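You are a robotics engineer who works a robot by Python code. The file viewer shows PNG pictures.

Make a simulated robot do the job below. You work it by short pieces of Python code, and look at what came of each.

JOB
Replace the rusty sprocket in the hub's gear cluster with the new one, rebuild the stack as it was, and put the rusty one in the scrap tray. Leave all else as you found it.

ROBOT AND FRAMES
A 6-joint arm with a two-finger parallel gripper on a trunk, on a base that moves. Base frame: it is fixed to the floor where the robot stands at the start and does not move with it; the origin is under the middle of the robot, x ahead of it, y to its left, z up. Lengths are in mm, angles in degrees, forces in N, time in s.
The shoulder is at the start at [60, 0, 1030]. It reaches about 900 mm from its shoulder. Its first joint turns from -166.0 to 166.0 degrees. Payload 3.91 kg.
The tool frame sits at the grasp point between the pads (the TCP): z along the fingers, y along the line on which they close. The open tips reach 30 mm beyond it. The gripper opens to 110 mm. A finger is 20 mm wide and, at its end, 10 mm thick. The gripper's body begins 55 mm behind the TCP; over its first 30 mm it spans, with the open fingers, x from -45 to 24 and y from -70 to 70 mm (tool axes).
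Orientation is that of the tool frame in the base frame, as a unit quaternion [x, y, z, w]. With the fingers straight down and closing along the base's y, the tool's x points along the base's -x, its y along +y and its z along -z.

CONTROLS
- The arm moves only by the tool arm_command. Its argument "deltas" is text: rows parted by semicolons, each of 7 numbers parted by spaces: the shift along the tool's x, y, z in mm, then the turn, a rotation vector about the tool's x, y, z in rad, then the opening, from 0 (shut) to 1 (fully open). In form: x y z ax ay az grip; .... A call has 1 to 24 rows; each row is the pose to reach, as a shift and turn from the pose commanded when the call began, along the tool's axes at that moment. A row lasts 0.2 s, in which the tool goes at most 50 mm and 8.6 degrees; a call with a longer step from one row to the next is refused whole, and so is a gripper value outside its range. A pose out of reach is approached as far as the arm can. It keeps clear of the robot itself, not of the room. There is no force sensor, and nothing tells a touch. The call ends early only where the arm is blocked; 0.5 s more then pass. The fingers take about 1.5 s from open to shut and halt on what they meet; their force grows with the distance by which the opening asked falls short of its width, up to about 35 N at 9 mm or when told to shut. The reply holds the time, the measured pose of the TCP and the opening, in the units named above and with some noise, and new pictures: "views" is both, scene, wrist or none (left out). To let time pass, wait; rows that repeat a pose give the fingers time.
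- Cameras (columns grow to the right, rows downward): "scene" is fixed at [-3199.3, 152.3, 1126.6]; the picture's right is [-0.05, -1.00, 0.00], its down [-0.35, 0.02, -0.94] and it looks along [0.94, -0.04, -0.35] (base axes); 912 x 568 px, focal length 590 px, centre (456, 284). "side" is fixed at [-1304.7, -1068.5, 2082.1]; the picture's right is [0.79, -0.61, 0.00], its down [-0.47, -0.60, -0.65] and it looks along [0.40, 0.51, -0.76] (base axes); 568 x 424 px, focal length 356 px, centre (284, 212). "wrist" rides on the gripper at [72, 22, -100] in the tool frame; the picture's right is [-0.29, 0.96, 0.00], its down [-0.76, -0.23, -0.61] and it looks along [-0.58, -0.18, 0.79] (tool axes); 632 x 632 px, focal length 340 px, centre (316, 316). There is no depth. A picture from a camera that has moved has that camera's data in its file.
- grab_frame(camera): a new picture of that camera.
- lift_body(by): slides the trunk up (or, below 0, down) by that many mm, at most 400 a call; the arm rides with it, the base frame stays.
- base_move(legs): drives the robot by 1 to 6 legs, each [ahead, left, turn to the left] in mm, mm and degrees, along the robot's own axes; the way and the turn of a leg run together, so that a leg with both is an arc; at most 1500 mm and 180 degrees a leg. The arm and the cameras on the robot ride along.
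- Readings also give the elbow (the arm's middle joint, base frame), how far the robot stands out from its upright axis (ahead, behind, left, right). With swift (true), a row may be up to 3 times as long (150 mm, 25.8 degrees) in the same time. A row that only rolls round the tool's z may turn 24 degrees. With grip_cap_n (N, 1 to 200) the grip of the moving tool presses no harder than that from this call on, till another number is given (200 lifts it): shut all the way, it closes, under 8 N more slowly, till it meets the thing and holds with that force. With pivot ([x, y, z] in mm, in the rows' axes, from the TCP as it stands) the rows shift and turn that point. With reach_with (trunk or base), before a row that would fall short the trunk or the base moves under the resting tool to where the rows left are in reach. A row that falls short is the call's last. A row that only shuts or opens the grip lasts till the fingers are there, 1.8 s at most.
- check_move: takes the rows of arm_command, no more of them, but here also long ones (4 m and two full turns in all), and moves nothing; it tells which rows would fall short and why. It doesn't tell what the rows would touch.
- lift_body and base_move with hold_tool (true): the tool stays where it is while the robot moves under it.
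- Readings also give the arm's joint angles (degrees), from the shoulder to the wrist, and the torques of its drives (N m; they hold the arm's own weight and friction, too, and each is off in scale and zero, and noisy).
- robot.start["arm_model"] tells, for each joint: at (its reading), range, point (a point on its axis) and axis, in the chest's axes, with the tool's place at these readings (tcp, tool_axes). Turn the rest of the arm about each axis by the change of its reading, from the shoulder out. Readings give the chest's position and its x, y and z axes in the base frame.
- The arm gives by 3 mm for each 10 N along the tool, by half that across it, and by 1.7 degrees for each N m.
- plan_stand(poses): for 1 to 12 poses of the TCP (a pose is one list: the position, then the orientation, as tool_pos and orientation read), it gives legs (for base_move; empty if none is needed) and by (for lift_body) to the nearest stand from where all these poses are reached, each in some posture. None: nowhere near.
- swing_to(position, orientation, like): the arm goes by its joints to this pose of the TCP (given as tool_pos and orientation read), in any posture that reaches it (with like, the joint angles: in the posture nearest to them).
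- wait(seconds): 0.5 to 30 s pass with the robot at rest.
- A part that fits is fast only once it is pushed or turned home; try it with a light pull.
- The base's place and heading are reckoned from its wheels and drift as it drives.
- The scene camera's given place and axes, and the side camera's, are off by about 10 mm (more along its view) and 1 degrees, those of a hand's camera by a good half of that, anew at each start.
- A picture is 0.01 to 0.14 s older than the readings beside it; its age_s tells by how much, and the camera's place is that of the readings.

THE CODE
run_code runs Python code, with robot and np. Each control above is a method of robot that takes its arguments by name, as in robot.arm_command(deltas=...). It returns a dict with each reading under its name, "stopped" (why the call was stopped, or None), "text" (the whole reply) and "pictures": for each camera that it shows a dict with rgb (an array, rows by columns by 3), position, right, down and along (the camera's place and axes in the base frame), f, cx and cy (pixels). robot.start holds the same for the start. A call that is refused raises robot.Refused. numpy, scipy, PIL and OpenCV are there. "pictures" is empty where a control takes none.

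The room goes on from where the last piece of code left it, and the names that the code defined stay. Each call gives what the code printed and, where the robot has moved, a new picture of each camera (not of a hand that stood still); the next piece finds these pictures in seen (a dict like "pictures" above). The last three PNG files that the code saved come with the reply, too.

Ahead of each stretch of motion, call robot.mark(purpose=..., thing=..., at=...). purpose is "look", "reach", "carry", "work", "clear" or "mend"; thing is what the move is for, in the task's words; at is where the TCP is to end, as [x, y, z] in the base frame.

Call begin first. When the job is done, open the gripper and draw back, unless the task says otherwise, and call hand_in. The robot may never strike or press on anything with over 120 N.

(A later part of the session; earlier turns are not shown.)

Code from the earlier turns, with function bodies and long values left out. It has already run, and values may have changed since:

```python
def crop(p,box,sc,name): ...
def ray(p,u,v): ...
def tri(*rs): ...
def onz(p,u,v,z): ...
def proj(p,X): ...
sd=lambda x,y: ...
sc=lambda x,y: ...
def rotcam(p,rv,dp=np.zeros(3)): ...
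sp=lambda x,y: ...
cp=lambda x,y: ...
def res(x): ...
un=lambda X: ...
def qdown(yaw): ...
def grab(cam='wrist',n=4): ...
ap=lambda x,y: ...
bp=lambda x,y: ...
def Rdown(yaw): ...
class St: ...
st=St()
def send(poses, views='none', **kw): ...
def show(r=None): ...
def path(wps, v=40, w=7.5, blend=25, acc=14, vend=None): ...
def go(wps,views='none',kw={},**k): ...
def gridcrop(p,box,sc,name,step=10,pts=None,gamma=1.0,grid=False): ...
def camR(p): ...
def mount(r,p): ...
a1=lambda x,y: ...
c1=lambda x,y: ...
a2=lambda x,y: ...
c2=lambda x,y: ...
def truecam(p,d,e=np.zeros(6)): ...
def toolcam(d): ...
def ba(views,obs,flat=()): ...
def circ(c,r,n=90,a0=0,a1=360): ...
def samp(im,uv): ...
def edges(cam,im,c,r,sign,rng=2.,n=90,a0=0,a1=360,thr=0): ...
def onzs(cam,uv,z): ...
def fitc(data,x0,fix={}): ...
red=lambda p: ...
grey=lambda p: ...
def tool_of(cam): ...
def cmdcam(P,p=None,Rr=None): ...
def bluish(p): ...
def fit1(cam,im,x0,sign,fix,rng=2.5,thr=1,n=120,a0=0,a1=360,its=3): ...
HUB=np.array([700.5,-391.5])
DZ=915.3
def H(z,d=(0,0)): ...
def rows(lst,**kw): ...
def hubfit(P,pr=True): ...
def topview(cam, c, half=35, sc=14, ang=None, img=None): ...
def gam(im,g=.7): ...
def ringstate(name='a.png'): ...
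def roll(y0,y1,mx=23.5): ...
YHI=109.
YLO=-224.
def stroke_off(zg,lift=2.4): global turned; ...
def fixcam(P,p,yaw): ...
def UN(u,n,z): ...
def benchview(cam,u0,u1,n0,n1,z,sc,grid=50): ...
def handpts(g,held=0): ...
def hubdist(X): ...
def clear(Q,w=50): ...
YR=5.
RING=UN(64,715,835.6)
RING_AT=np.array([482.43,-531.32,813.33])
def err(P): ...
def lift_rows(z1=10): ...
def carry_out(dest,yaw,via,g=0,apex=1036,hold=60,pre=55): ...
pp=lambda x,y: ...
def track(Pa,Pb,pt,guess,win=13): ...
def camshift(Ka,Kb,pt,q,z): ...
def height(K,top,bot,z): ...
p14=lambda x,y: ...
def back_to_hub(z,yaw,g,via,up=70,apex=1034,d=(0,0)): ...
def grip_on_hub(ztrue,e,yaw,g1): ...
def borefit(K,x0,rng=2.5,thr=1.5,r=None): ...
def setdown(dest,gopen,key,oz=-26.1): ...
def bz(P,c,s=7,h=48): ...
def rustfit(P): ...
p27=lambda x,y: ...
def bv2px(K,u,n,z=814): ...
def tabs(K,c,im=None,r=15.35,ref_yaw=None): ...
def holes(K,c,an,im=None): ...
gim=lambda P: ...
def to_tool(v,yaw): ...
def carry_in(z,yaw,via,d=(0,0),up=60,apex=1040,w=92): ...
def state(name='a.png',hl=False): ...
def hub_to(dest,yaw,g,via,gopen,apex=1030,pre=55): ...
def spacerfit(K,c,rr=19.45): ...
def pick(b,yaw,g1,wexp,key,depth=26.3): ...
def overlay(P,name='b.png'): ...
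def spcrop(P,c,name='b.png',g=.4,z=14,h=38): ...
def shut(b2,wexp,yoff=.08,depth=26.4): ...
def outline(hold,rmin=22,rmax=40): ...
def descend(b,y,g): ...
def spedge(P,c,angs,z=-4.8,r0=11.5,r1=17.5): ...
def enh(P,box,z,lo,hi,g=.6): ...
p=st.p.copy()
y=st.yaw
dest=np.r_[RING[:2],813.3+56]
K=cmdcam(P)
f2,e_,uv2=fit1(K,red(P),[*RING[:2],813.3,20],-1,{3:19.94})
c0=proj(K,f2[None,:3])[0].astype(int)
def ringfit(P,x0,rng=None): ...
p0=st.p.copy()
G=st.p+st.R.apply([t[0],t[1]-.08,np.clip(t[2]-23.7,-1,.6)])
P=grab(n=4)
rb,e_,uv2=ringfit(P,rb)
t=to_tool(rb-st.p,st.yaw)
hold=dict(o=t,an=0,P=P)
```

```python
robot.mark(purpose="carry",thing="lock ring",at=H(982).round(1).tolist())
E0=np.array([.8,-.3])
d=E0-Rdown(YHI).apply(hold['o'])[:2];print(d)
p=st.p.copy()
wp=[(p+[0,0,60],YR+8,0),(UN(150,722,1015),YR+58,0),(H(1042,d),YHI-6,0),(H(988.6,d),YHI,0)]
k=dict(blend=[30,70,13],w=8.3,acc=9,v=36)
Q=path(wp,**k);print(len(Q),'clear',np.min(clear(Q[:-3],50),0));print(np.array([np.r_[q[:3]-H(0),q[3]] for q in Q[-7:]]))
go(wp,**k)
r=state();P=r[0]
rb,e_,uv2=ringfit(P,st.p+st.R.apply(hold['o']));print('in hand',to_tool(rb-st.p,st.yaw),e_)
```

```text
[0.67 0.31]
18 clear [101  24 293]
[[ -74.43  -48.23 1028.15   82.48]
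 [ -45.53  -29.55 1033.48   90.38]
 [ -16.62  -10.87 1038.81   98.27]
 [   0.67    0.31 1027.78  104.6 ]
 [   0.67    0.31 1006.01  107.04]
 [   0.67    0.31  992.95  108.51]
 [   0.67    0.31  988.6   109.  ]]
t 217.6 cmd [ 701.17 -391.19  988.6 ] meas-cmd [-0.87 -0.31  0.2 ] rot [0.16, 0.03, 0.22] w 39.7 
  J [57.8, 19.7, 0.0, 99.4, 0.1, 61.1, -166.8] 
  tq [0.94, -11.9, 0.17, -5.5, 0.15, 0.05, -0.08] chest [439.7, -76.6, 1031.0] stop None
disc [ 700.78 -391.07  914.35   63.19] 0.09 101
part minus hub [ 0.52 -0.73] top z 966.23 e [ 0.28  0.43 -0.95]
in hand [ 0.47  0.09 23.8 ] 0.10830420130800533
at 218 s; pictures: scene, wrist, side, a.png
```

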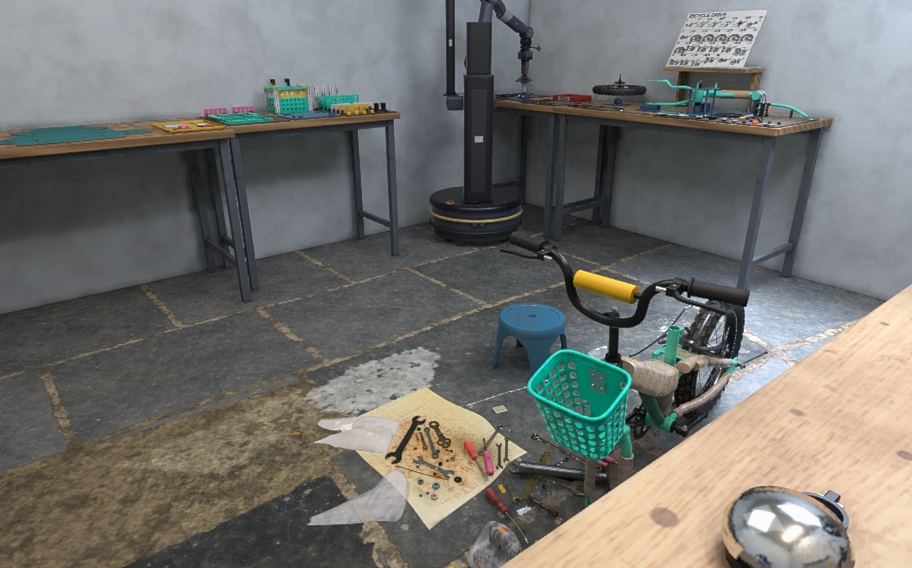

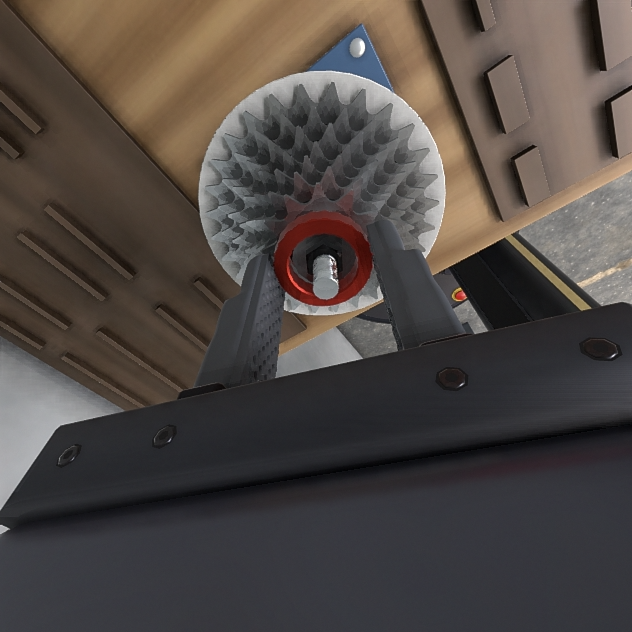

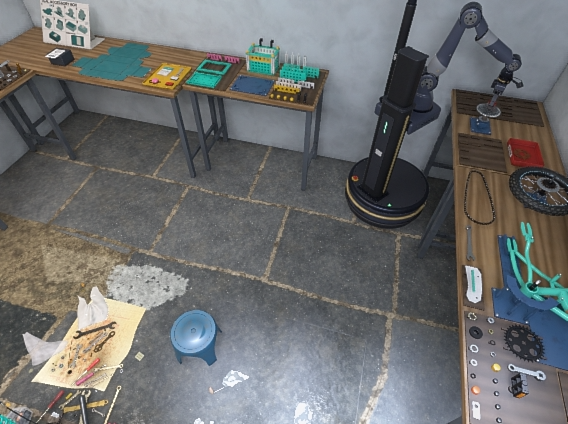

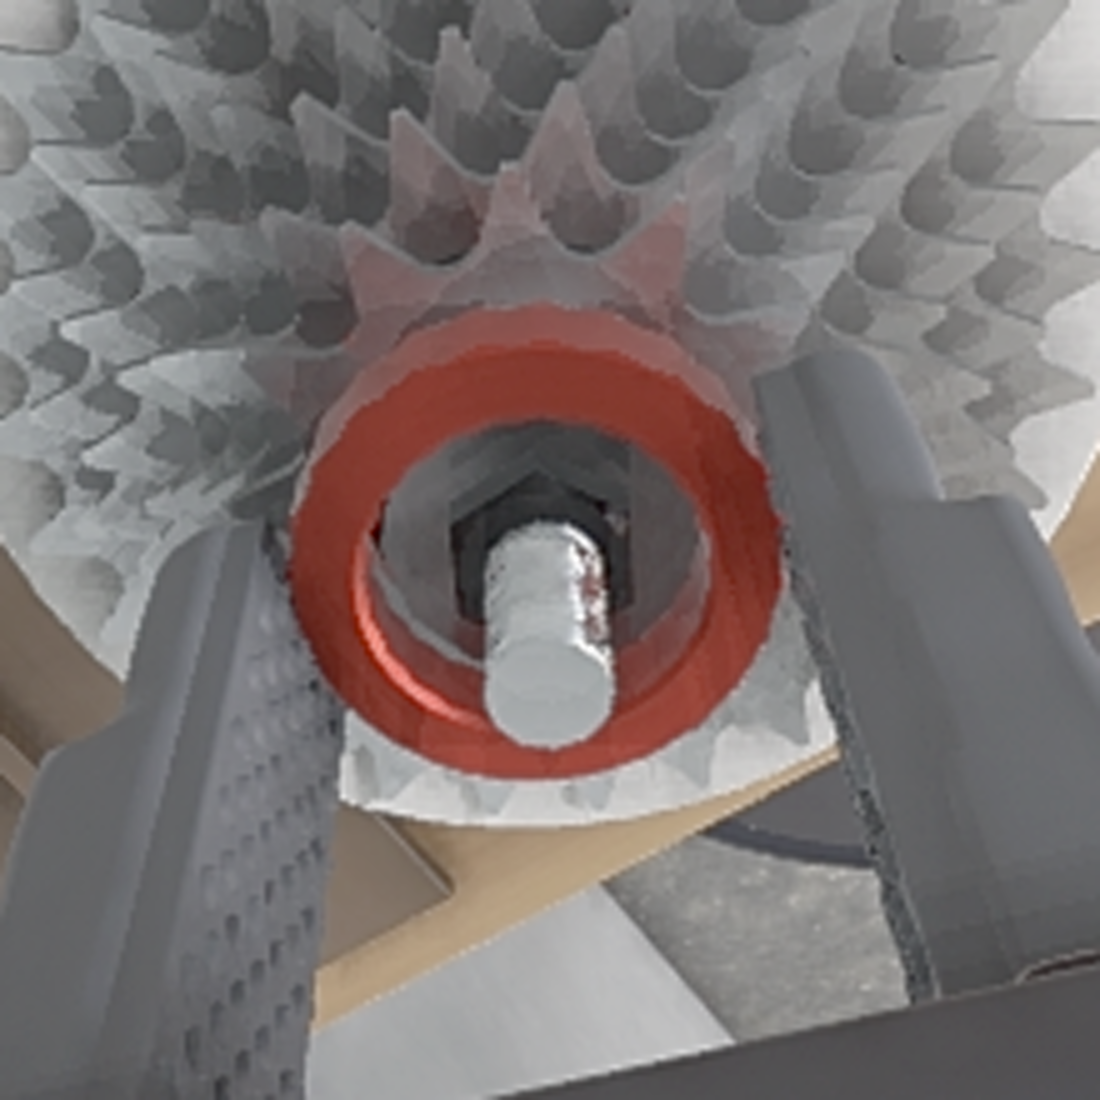

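```python
hold['o']=np.array([.55,.08,23.6])
p=st.p.copy();y=st.yaw
rows([(p+[-.4,.5,-2],y,0),(p+[-.45,.6,-4.6],y,0),(p+[-.45,.6,-7],y,0)])
r=state();P=r[0]
rb,e_,uv2=ringfit(P,st.p+st.R.apply(hold['o']));print('in hand',to_tool(rb-st.p,st.yaw),e_)
```

```text
t 218.4 cmd [ 700.72 -390.59  981.6 ] meas-cmd [ 0.08 -0.41 -0.1 ] rot [0.07, 0.09, 0.12] w 39.7 
  J [57.8, 20.2, 0.0, 100.1, 0.0, 59.9, -166.8] 
  tq [0.53, -10.57, 0.29, -4.83, 0.06, 0.21, -0.17] chest [441.3, -77.3, 1030.2] stop None
disc [ 700.99 -390.98  913.96   63.19] 0.09 101
part minus hub [-0.17 -0.15] top z 959.34 e [ 0.49  0.52 -1.34]
in hand [ 0.61  0.09 23.85] 0.06364179136040349
at 218 s; pictures: scene, wrist, side, a.png
```

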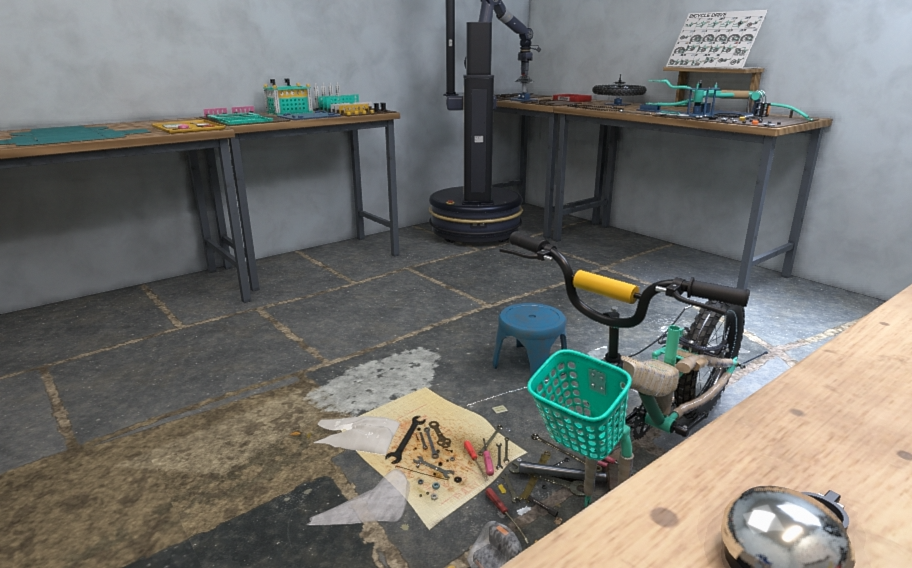

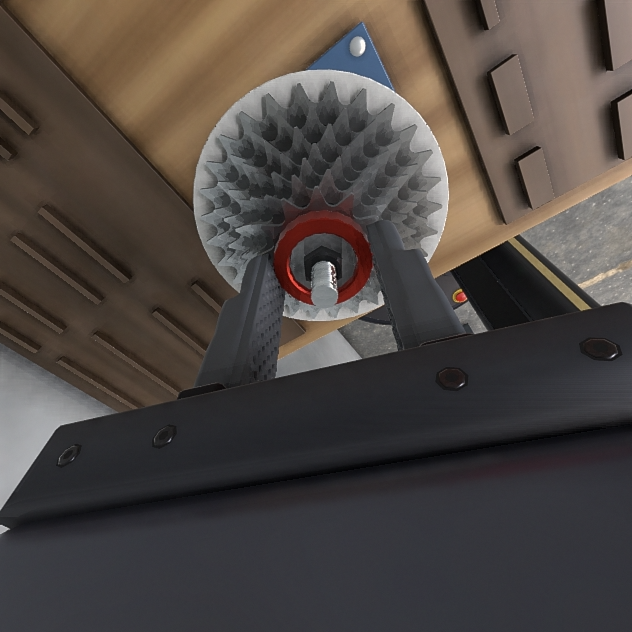

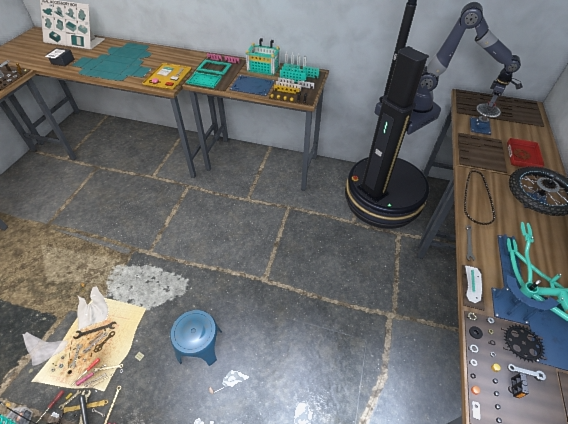

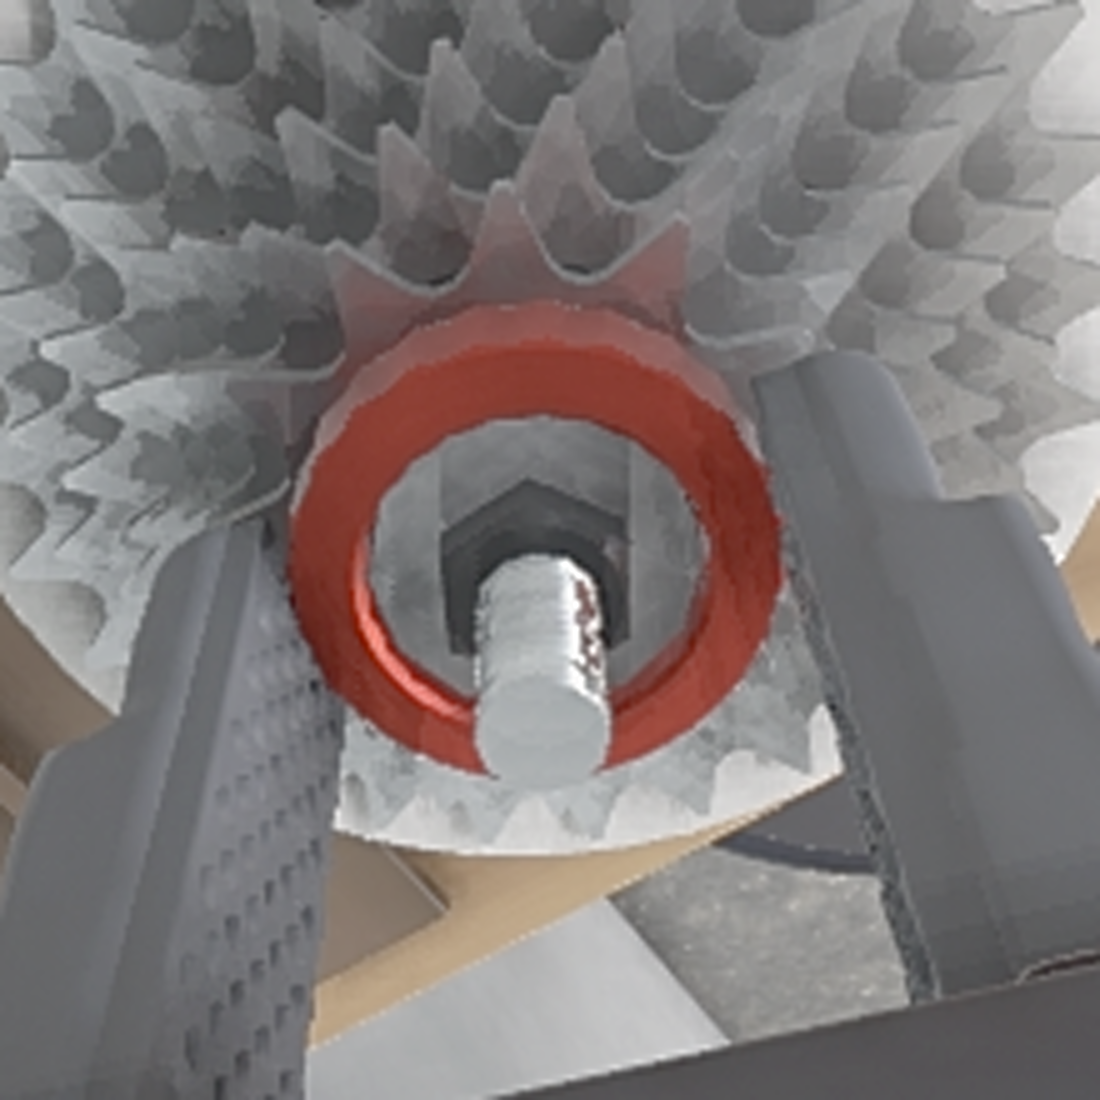

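```python
robot.mark(purpose="work",thing="lock ring",at=H(979.4).round(1).tolist())
c=st.p+st.R.apply(hold['o']);c[:2]-=r[2]*.7
ys=roll(YHI,YLO);z0=st.p[2]
L=[]
for i,y in enumerate(ys):
    pp=c-Rdown(y).apply(hold['o']);pp[2]=z0-1.2*min(1,(i+1)/2)-(YHI-y)/360
    L.append((pp,y,0))
print(len(L))
try:
    rows(L)
except robot.Refused as ex:
    print('refused',ex)
    rows([(np.r_[c[:2],q[0][2]],q[1],0) for q in L])
P=ringstate()
```

```text
16
t 222.1 cmd [ 700.6  -390.59  979.48] meas-cmd [-0.6  -0.31  1.52] rot [-0.15, -0.06, 0.46] w 39.7 
  J [57.7, 20.2, 0.0, 100.3, -0.1, 59.4, 166.0] 
  tq [-0.46, -8.66, 0.19, -4.87, 0.49, -0.14, 0.03] chest [439.6, -76.1, 1030.5] stop None
disc [ 700.93 -390.68  912.95   63.19] 0.08 101
ring [ 701.02 -391.15  955.89   19.94] 0.11 110 ring over disc 42.94 in hand -23.58
at 222 s; pictures: scene, wrist, side, a.png
```

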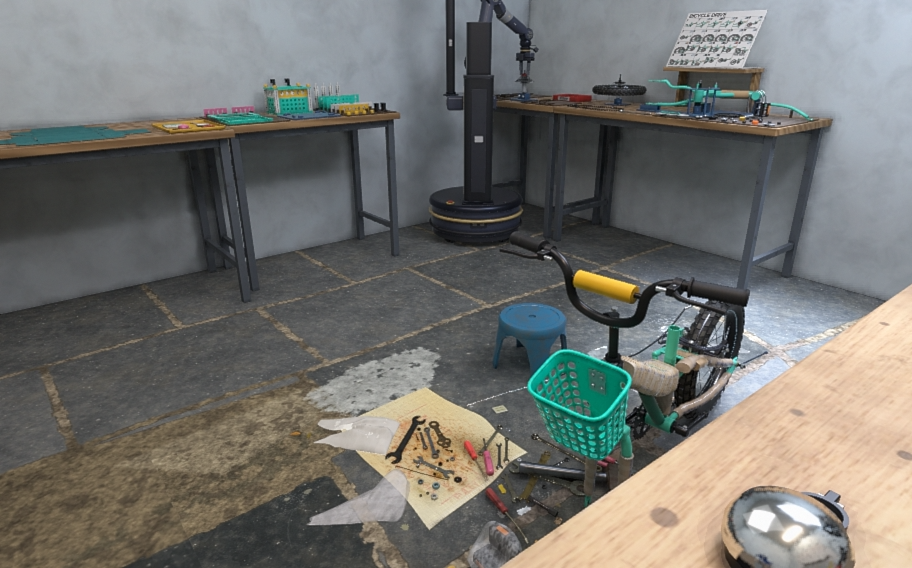

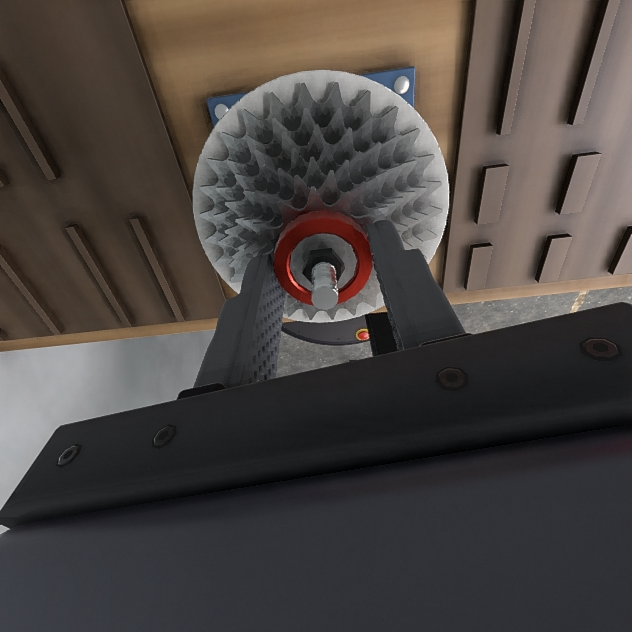

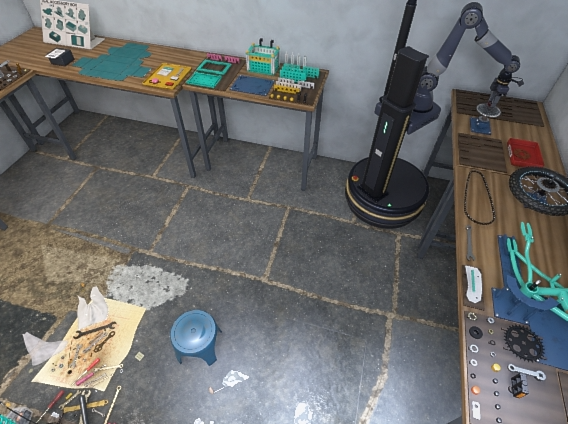

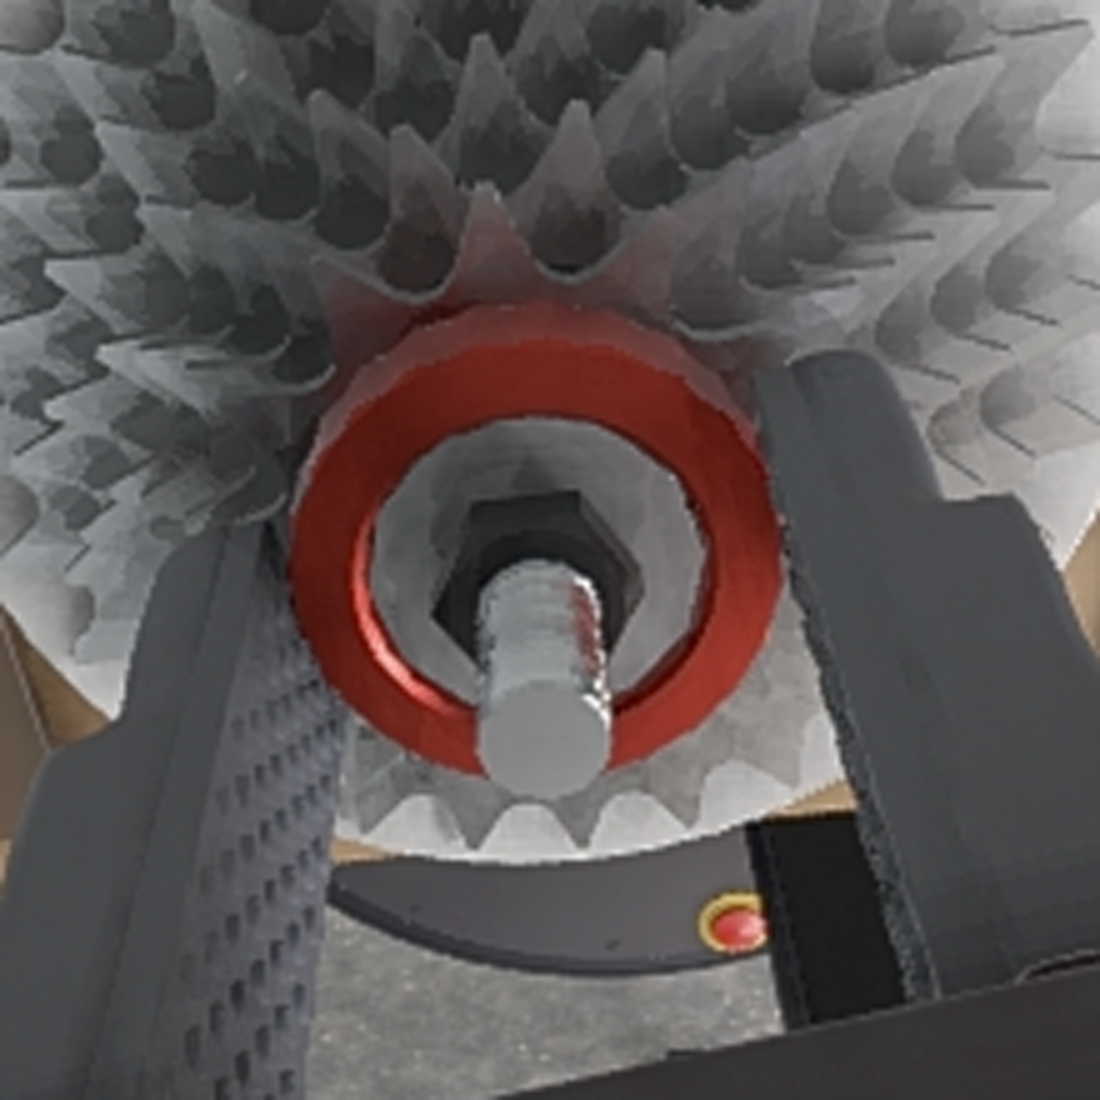

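```python
def rewind(over,xy):
    z=DZ+over+23.6-1.05;pp=np.r_[xy,z]
    rows([(pp,st.yaw,49)]+[(pp,y,49) for y in roll(st.yaw,YHI)]+[(pp,YHI,0)])
def stroke(y1,press=.2):
    p=st.p.copy();y0=st.yaw
    rows([(p+[0,0,-press-(y0-y)/360],y,0) for y in roll(y0,y1)])
XY=HUB+np.array([.5,.3])
rewind(42.94,XY)
P=ringstate('b.png')
assert abs(st.r['width']-39.5)<1.2
stroke(YLO)
P=ringstate()
```

```text
t 226.8 cmd [ 701.   -391.2   980.79] meas-cmd [-0.6   0.5   0.01] rot [-0.03, 0.16, 0.12] w 39.4 
  J [57.6, 20.4, 0.0, 100.1, -0.2, 59.7, -166.6] 
  tq [0.32, -10.92, 0.04, -5.69, 0.06, -0.01, -0.08] chest [439.9, -76.1, 1030.5] stop None
disc [ 701.56 -391.61  914.3    63.19] 0.08 101
ring [ 701.15 -391.74  956.91   19.94] 0.1 110 ring over disc 42.61 in hand -23.88
t 230.4 cmd [ 701.   -391.2   979.67] meas-cmd [-1.6   0.3   0.53] rot [0.19, 0.17, 0.21] w 39.4 
  J [57.7, 20.5, 0.0, 100.1, -0.1, 59.6, 166.3] 
  tq [-0.61, -10.81, 0.15, -6.21, 0.43, -0.19, 0.0] chest [439.7, -76.1, 1030.5] stop None
disc [ 701.6  -391.56  914.05   63.19] 0.07 101
ring [ 701.39 -391.63  956.     19.94] 0.09 109 ring over disc 41.95 in hand -23.67
at 230 s; pictures: scene, wrist, side, b.png, a.png
```

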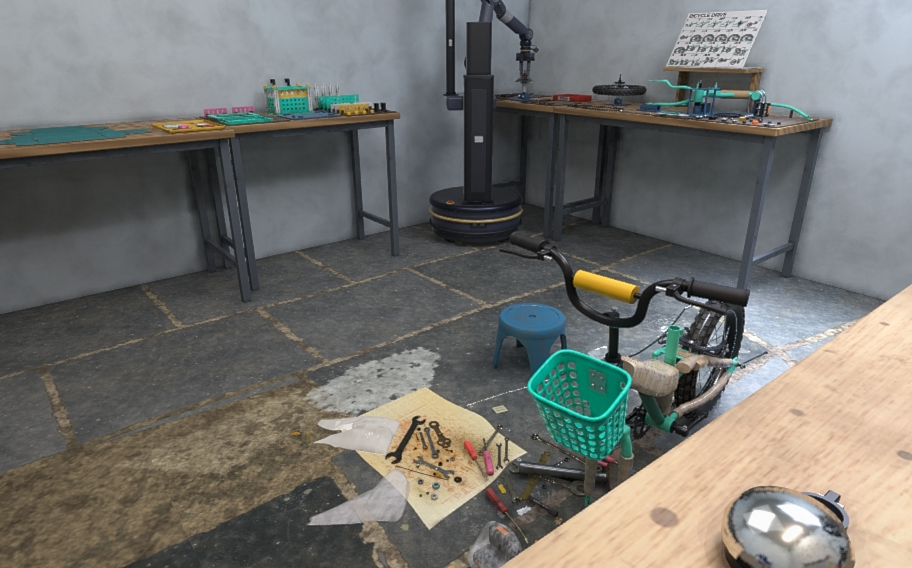

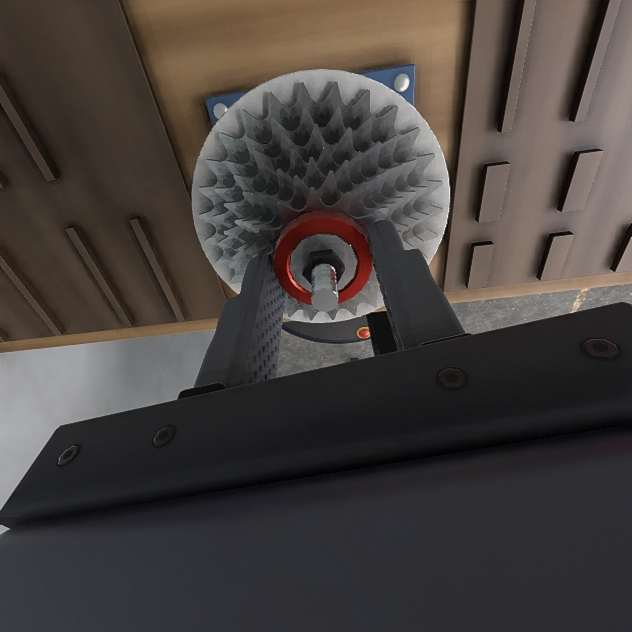

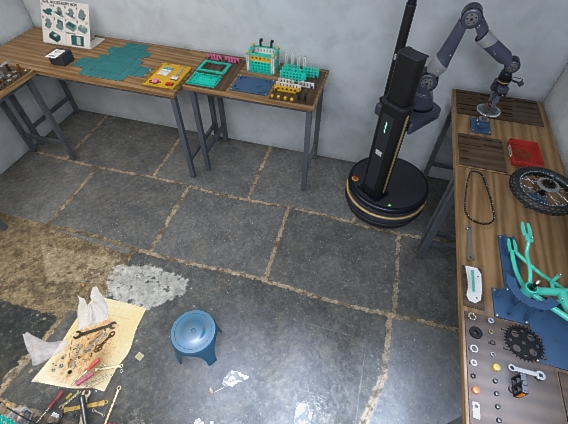

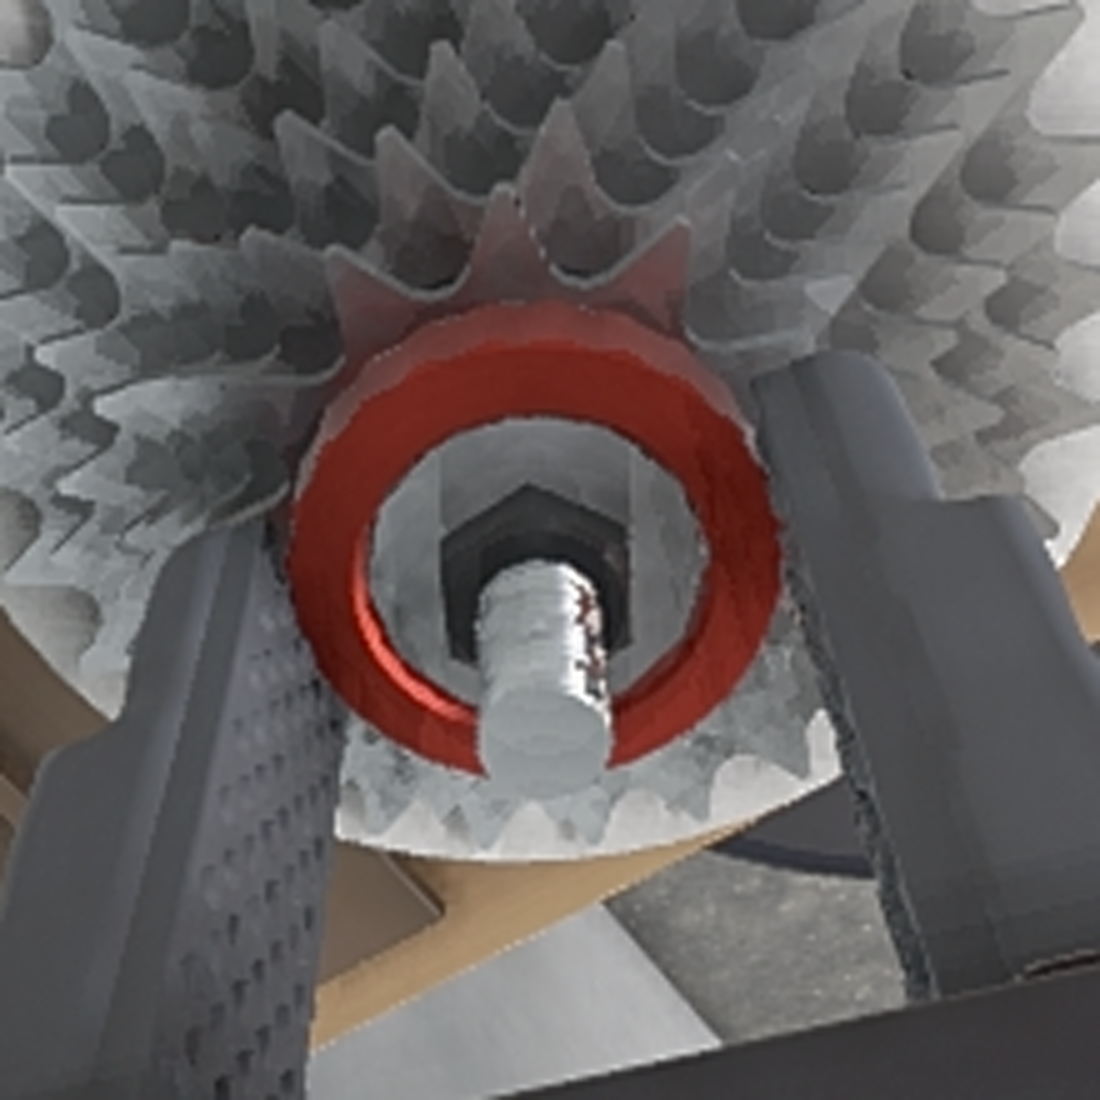

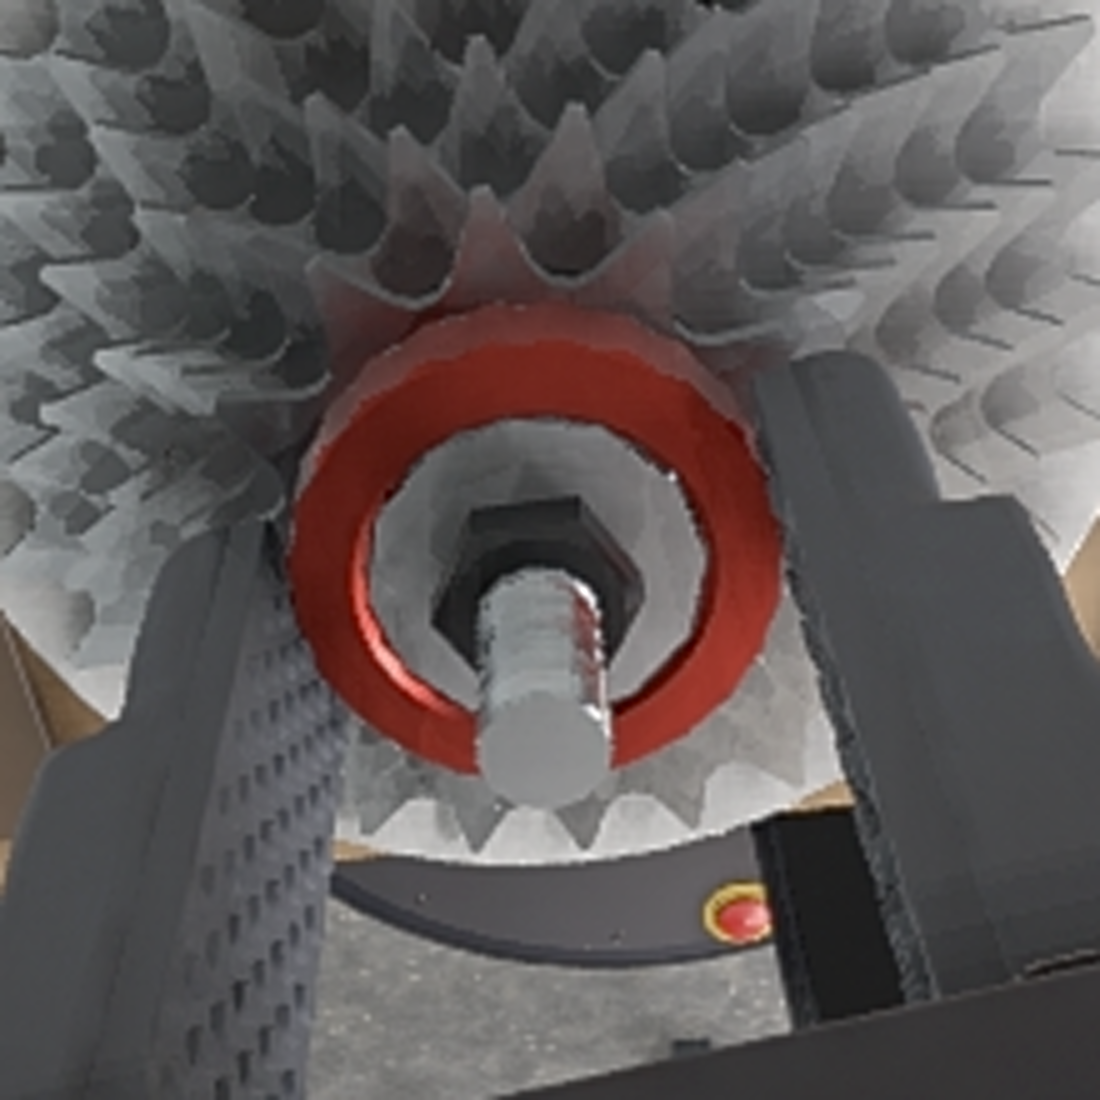

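```python
XY=HUB+np.array([.8,0])
rewind(41.9,XY)
P=ringstate('b.png')
assert abs(st.r['width']-39.5)<1.2
stroke(YLO)
P=ringstate()
```

```text
t 235.3 cmd [ 701.3  -391.5   979.75] meas-cmd [-1.6   0.9   0.65] rot [-0.03, 0.16, 0.12] w 39.3 
  J [57.6, 20.4, 0.0, 100.2, -0.2, 59.5, -166.6] 
  tq [-0.3, -10.94, 0.07, -6.18, 0.52, -0.2, -0.08] chest [439.6, -76.2, 1030.5] stop None
disc [ 701.74 -391.87  914.03   63.19] 0.07 101
ring [ 701.42 -392.08  955.75   19.94] 0.08 109 ring over disc 41.72 in hand -24.00
t 239.0 cmd [ 701.3  -391.5   978.62] meas-cmd [-1.8   0.9   0.27] rot [0.09, 0.21, 0.06] w 39.3 
  J [57.8, 20.5, 0.0, 100.2, -0.1, 59.4, 166.4] 
  tq [-0.18, -11.0, 0.27, -5.55, 0.02, 0.04, -0.03] chest [440.0, -76.1, 1030.5] stop None
disc [ 701.91 -391.87  913.79   63.19] 0.09 101
ring [ 701.69 -391.91  954.67   19.94] 0.11 109 ring over disc 40.87 in hand -23.96
at 239 s; pictures: scene, wrist, side, b.png, a.png
```

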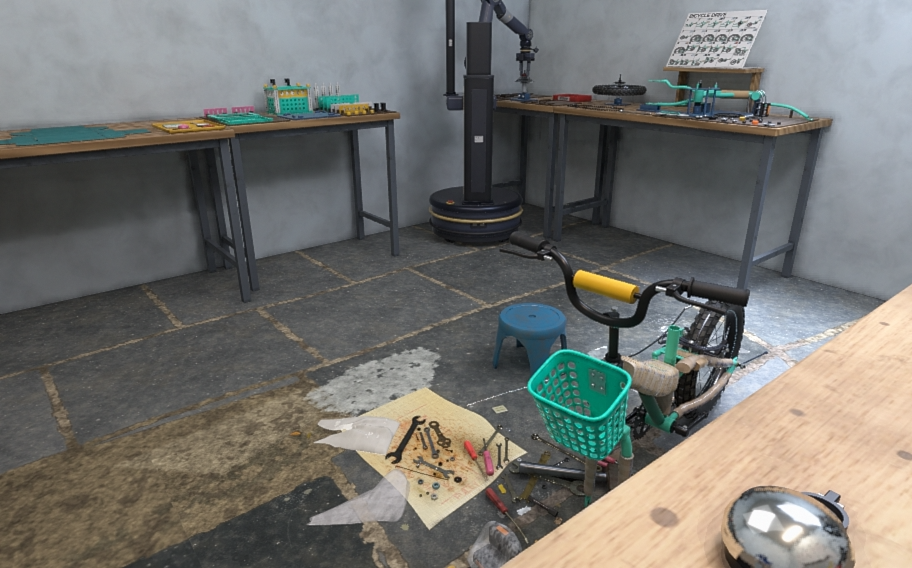

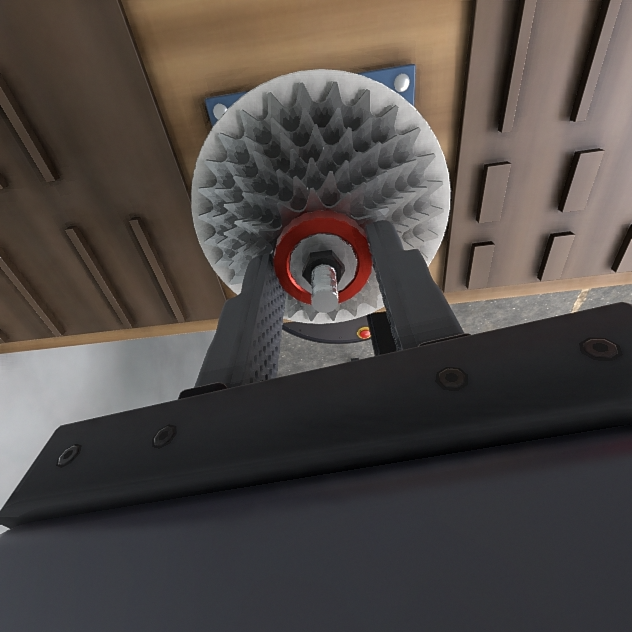

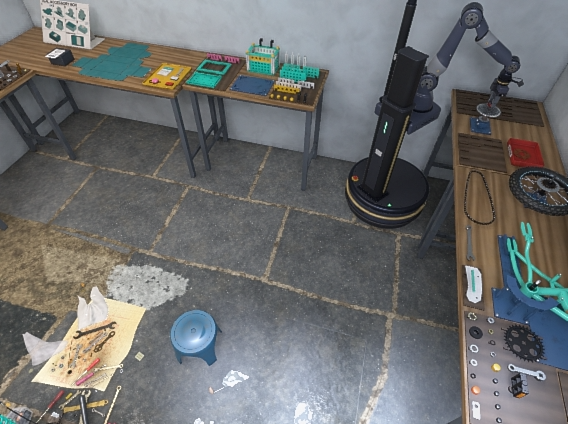

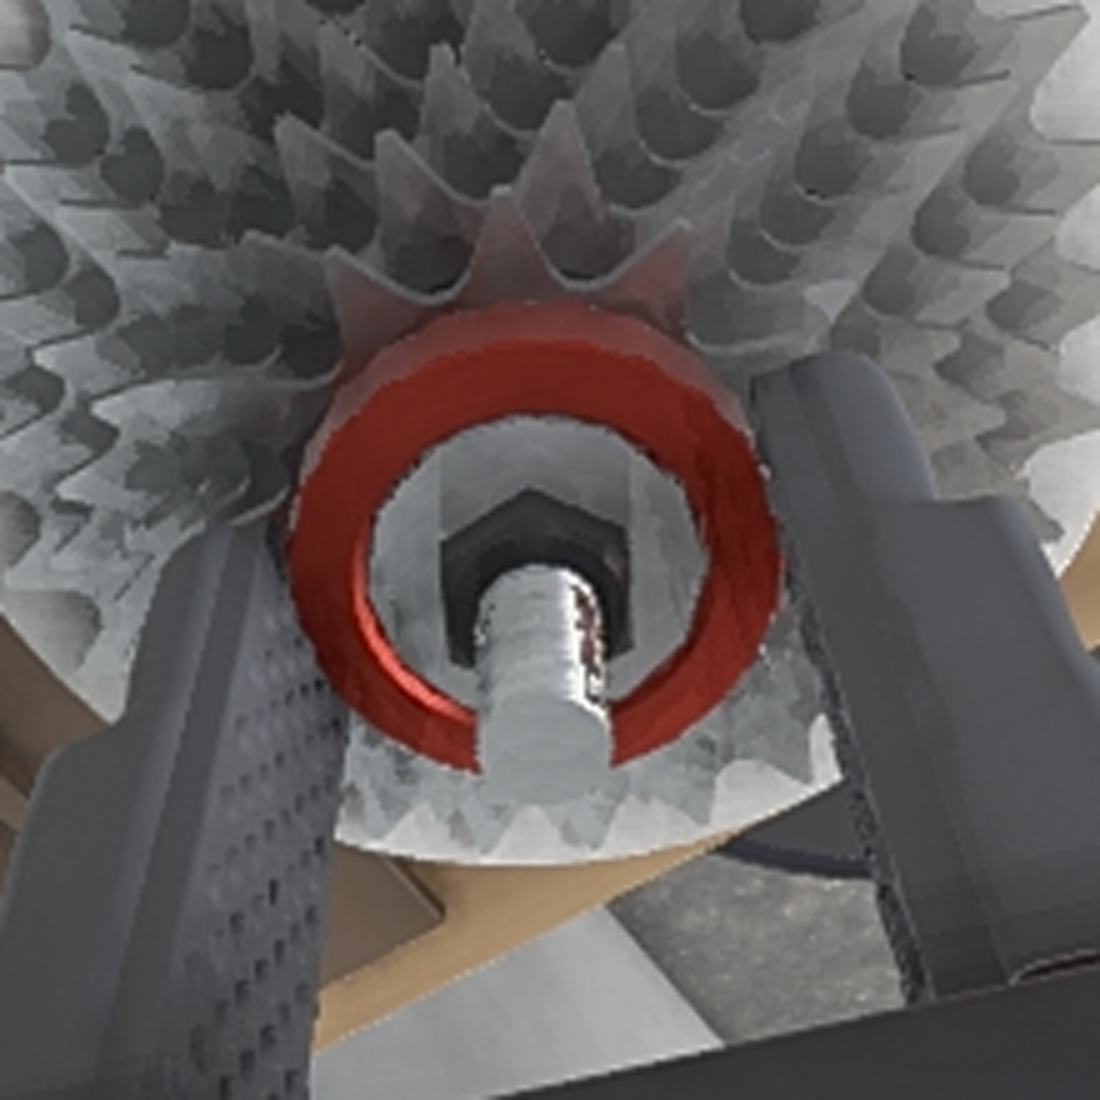

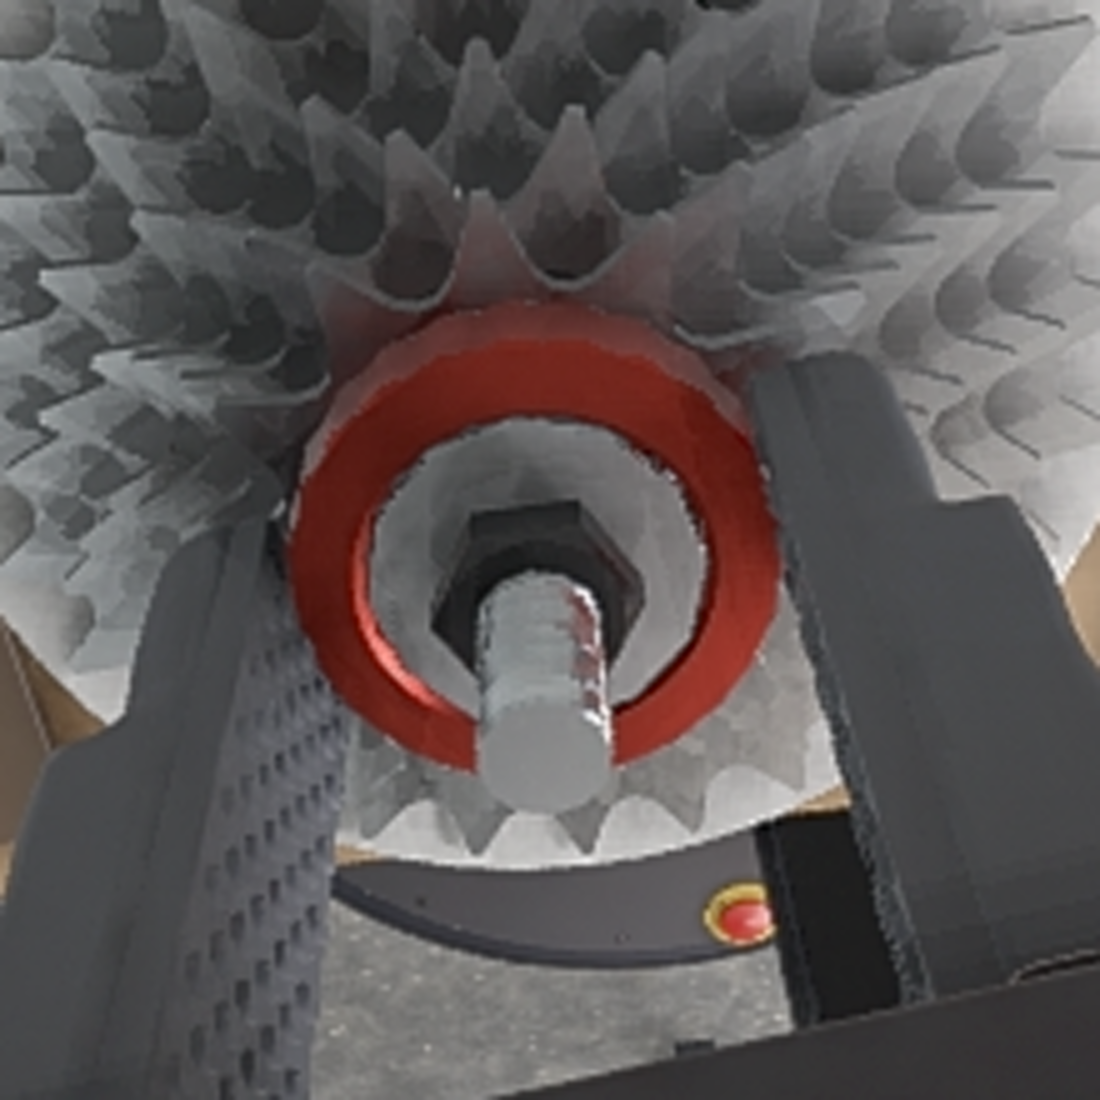

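```python
XY=HUB+np.array([1.0,-.3])
rewind(40.85,XY)
P=ringstate('b.png')
assert abs(st.r['width']-39.5)<1.2
print({k:(np.round(v,2).tolist() if not isinstance(v,(str,dict,type(None))) else None) for k,v in st.r.items() if k not in('text','pictures')})
stroke(YHI-235,press=.1)
P=ringstate()
```

```text
t 243.7 cmd [ 701.5 -391.8  978.7] meas-cmd [-1.4 -0.1 -1.3] rot [-0.09, 0.07, 0.38] w 38.6 
  J [57.7, 20.7, 0.0, 100.3, -0.1, 59.1, -166.9] 
  tq [-0.61, -12.33, 0.26, -6.56, 0.51, -0.12, -0.05] chest [439.8, -76.3, 1030.5] stop None
disc [ 701.64 -391.54  915.39   63.19] 0.08 101
ring [ 701.38 -391.69  956.15   19.94] 0.11 109 ring over disc 40.76 in hand -22.55
{'stopped': None, 't': 243.7, 'tool_pos': [700.1, -391.9, 977.4], 'orientation': [0.82, -0.58, 0.0, 0.0], 'width': 38.6, 'joint angles': [57.7, 20.7, 0.0, 100.3, -0.1, 59.1, -166.9], 'joint torques': [-0.61, -12.33, 0.26, -6.56, 0.51, -0.12, -0.05], 'elbow': [552.9, -159.3, 1383.3], "joints allow a turn about the tool's z of": [340.0, 0.0], 'trunk travel left (down, up)': [-470.0, 120.0], 'robot x, y, heading': [441.8, -80.1, 0.1], 'stands out': [320.0, 296.0, 296.0, 417.0], 'chest position': [439.8, -76.3, 1030.5], 'chest axes': [[1.0, 0.0, 0.0], [-0.0, 1.0, 0.0], [0.0, -0.0, 1.0]]}
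t 246.5 cmd [ 701.5  -391.8   977.95] meas-cmd [-1.2   0.3  -0.95] rot [-0.1, -0.05, 0.41] w 38.6 
  J [57.7, 20.6, 0.0, 100.5, 0.0, 58.7, 68.1] 
  tq [-1.49, -12.14, 0.31, -6.4, 0.83, 0.01, -0.02] chest [439.7, -76.5, 1030.5] stop None
disc [ 701.42 -391.74  915.21   63.19] 0.1 100
ring [ 701.21 -392.08  955.15   19.94] 0.09 108 ring over disc 39.94 in hand -22.79
at 247 s; pictures: scene, wrist, side, b.png, a.png
```

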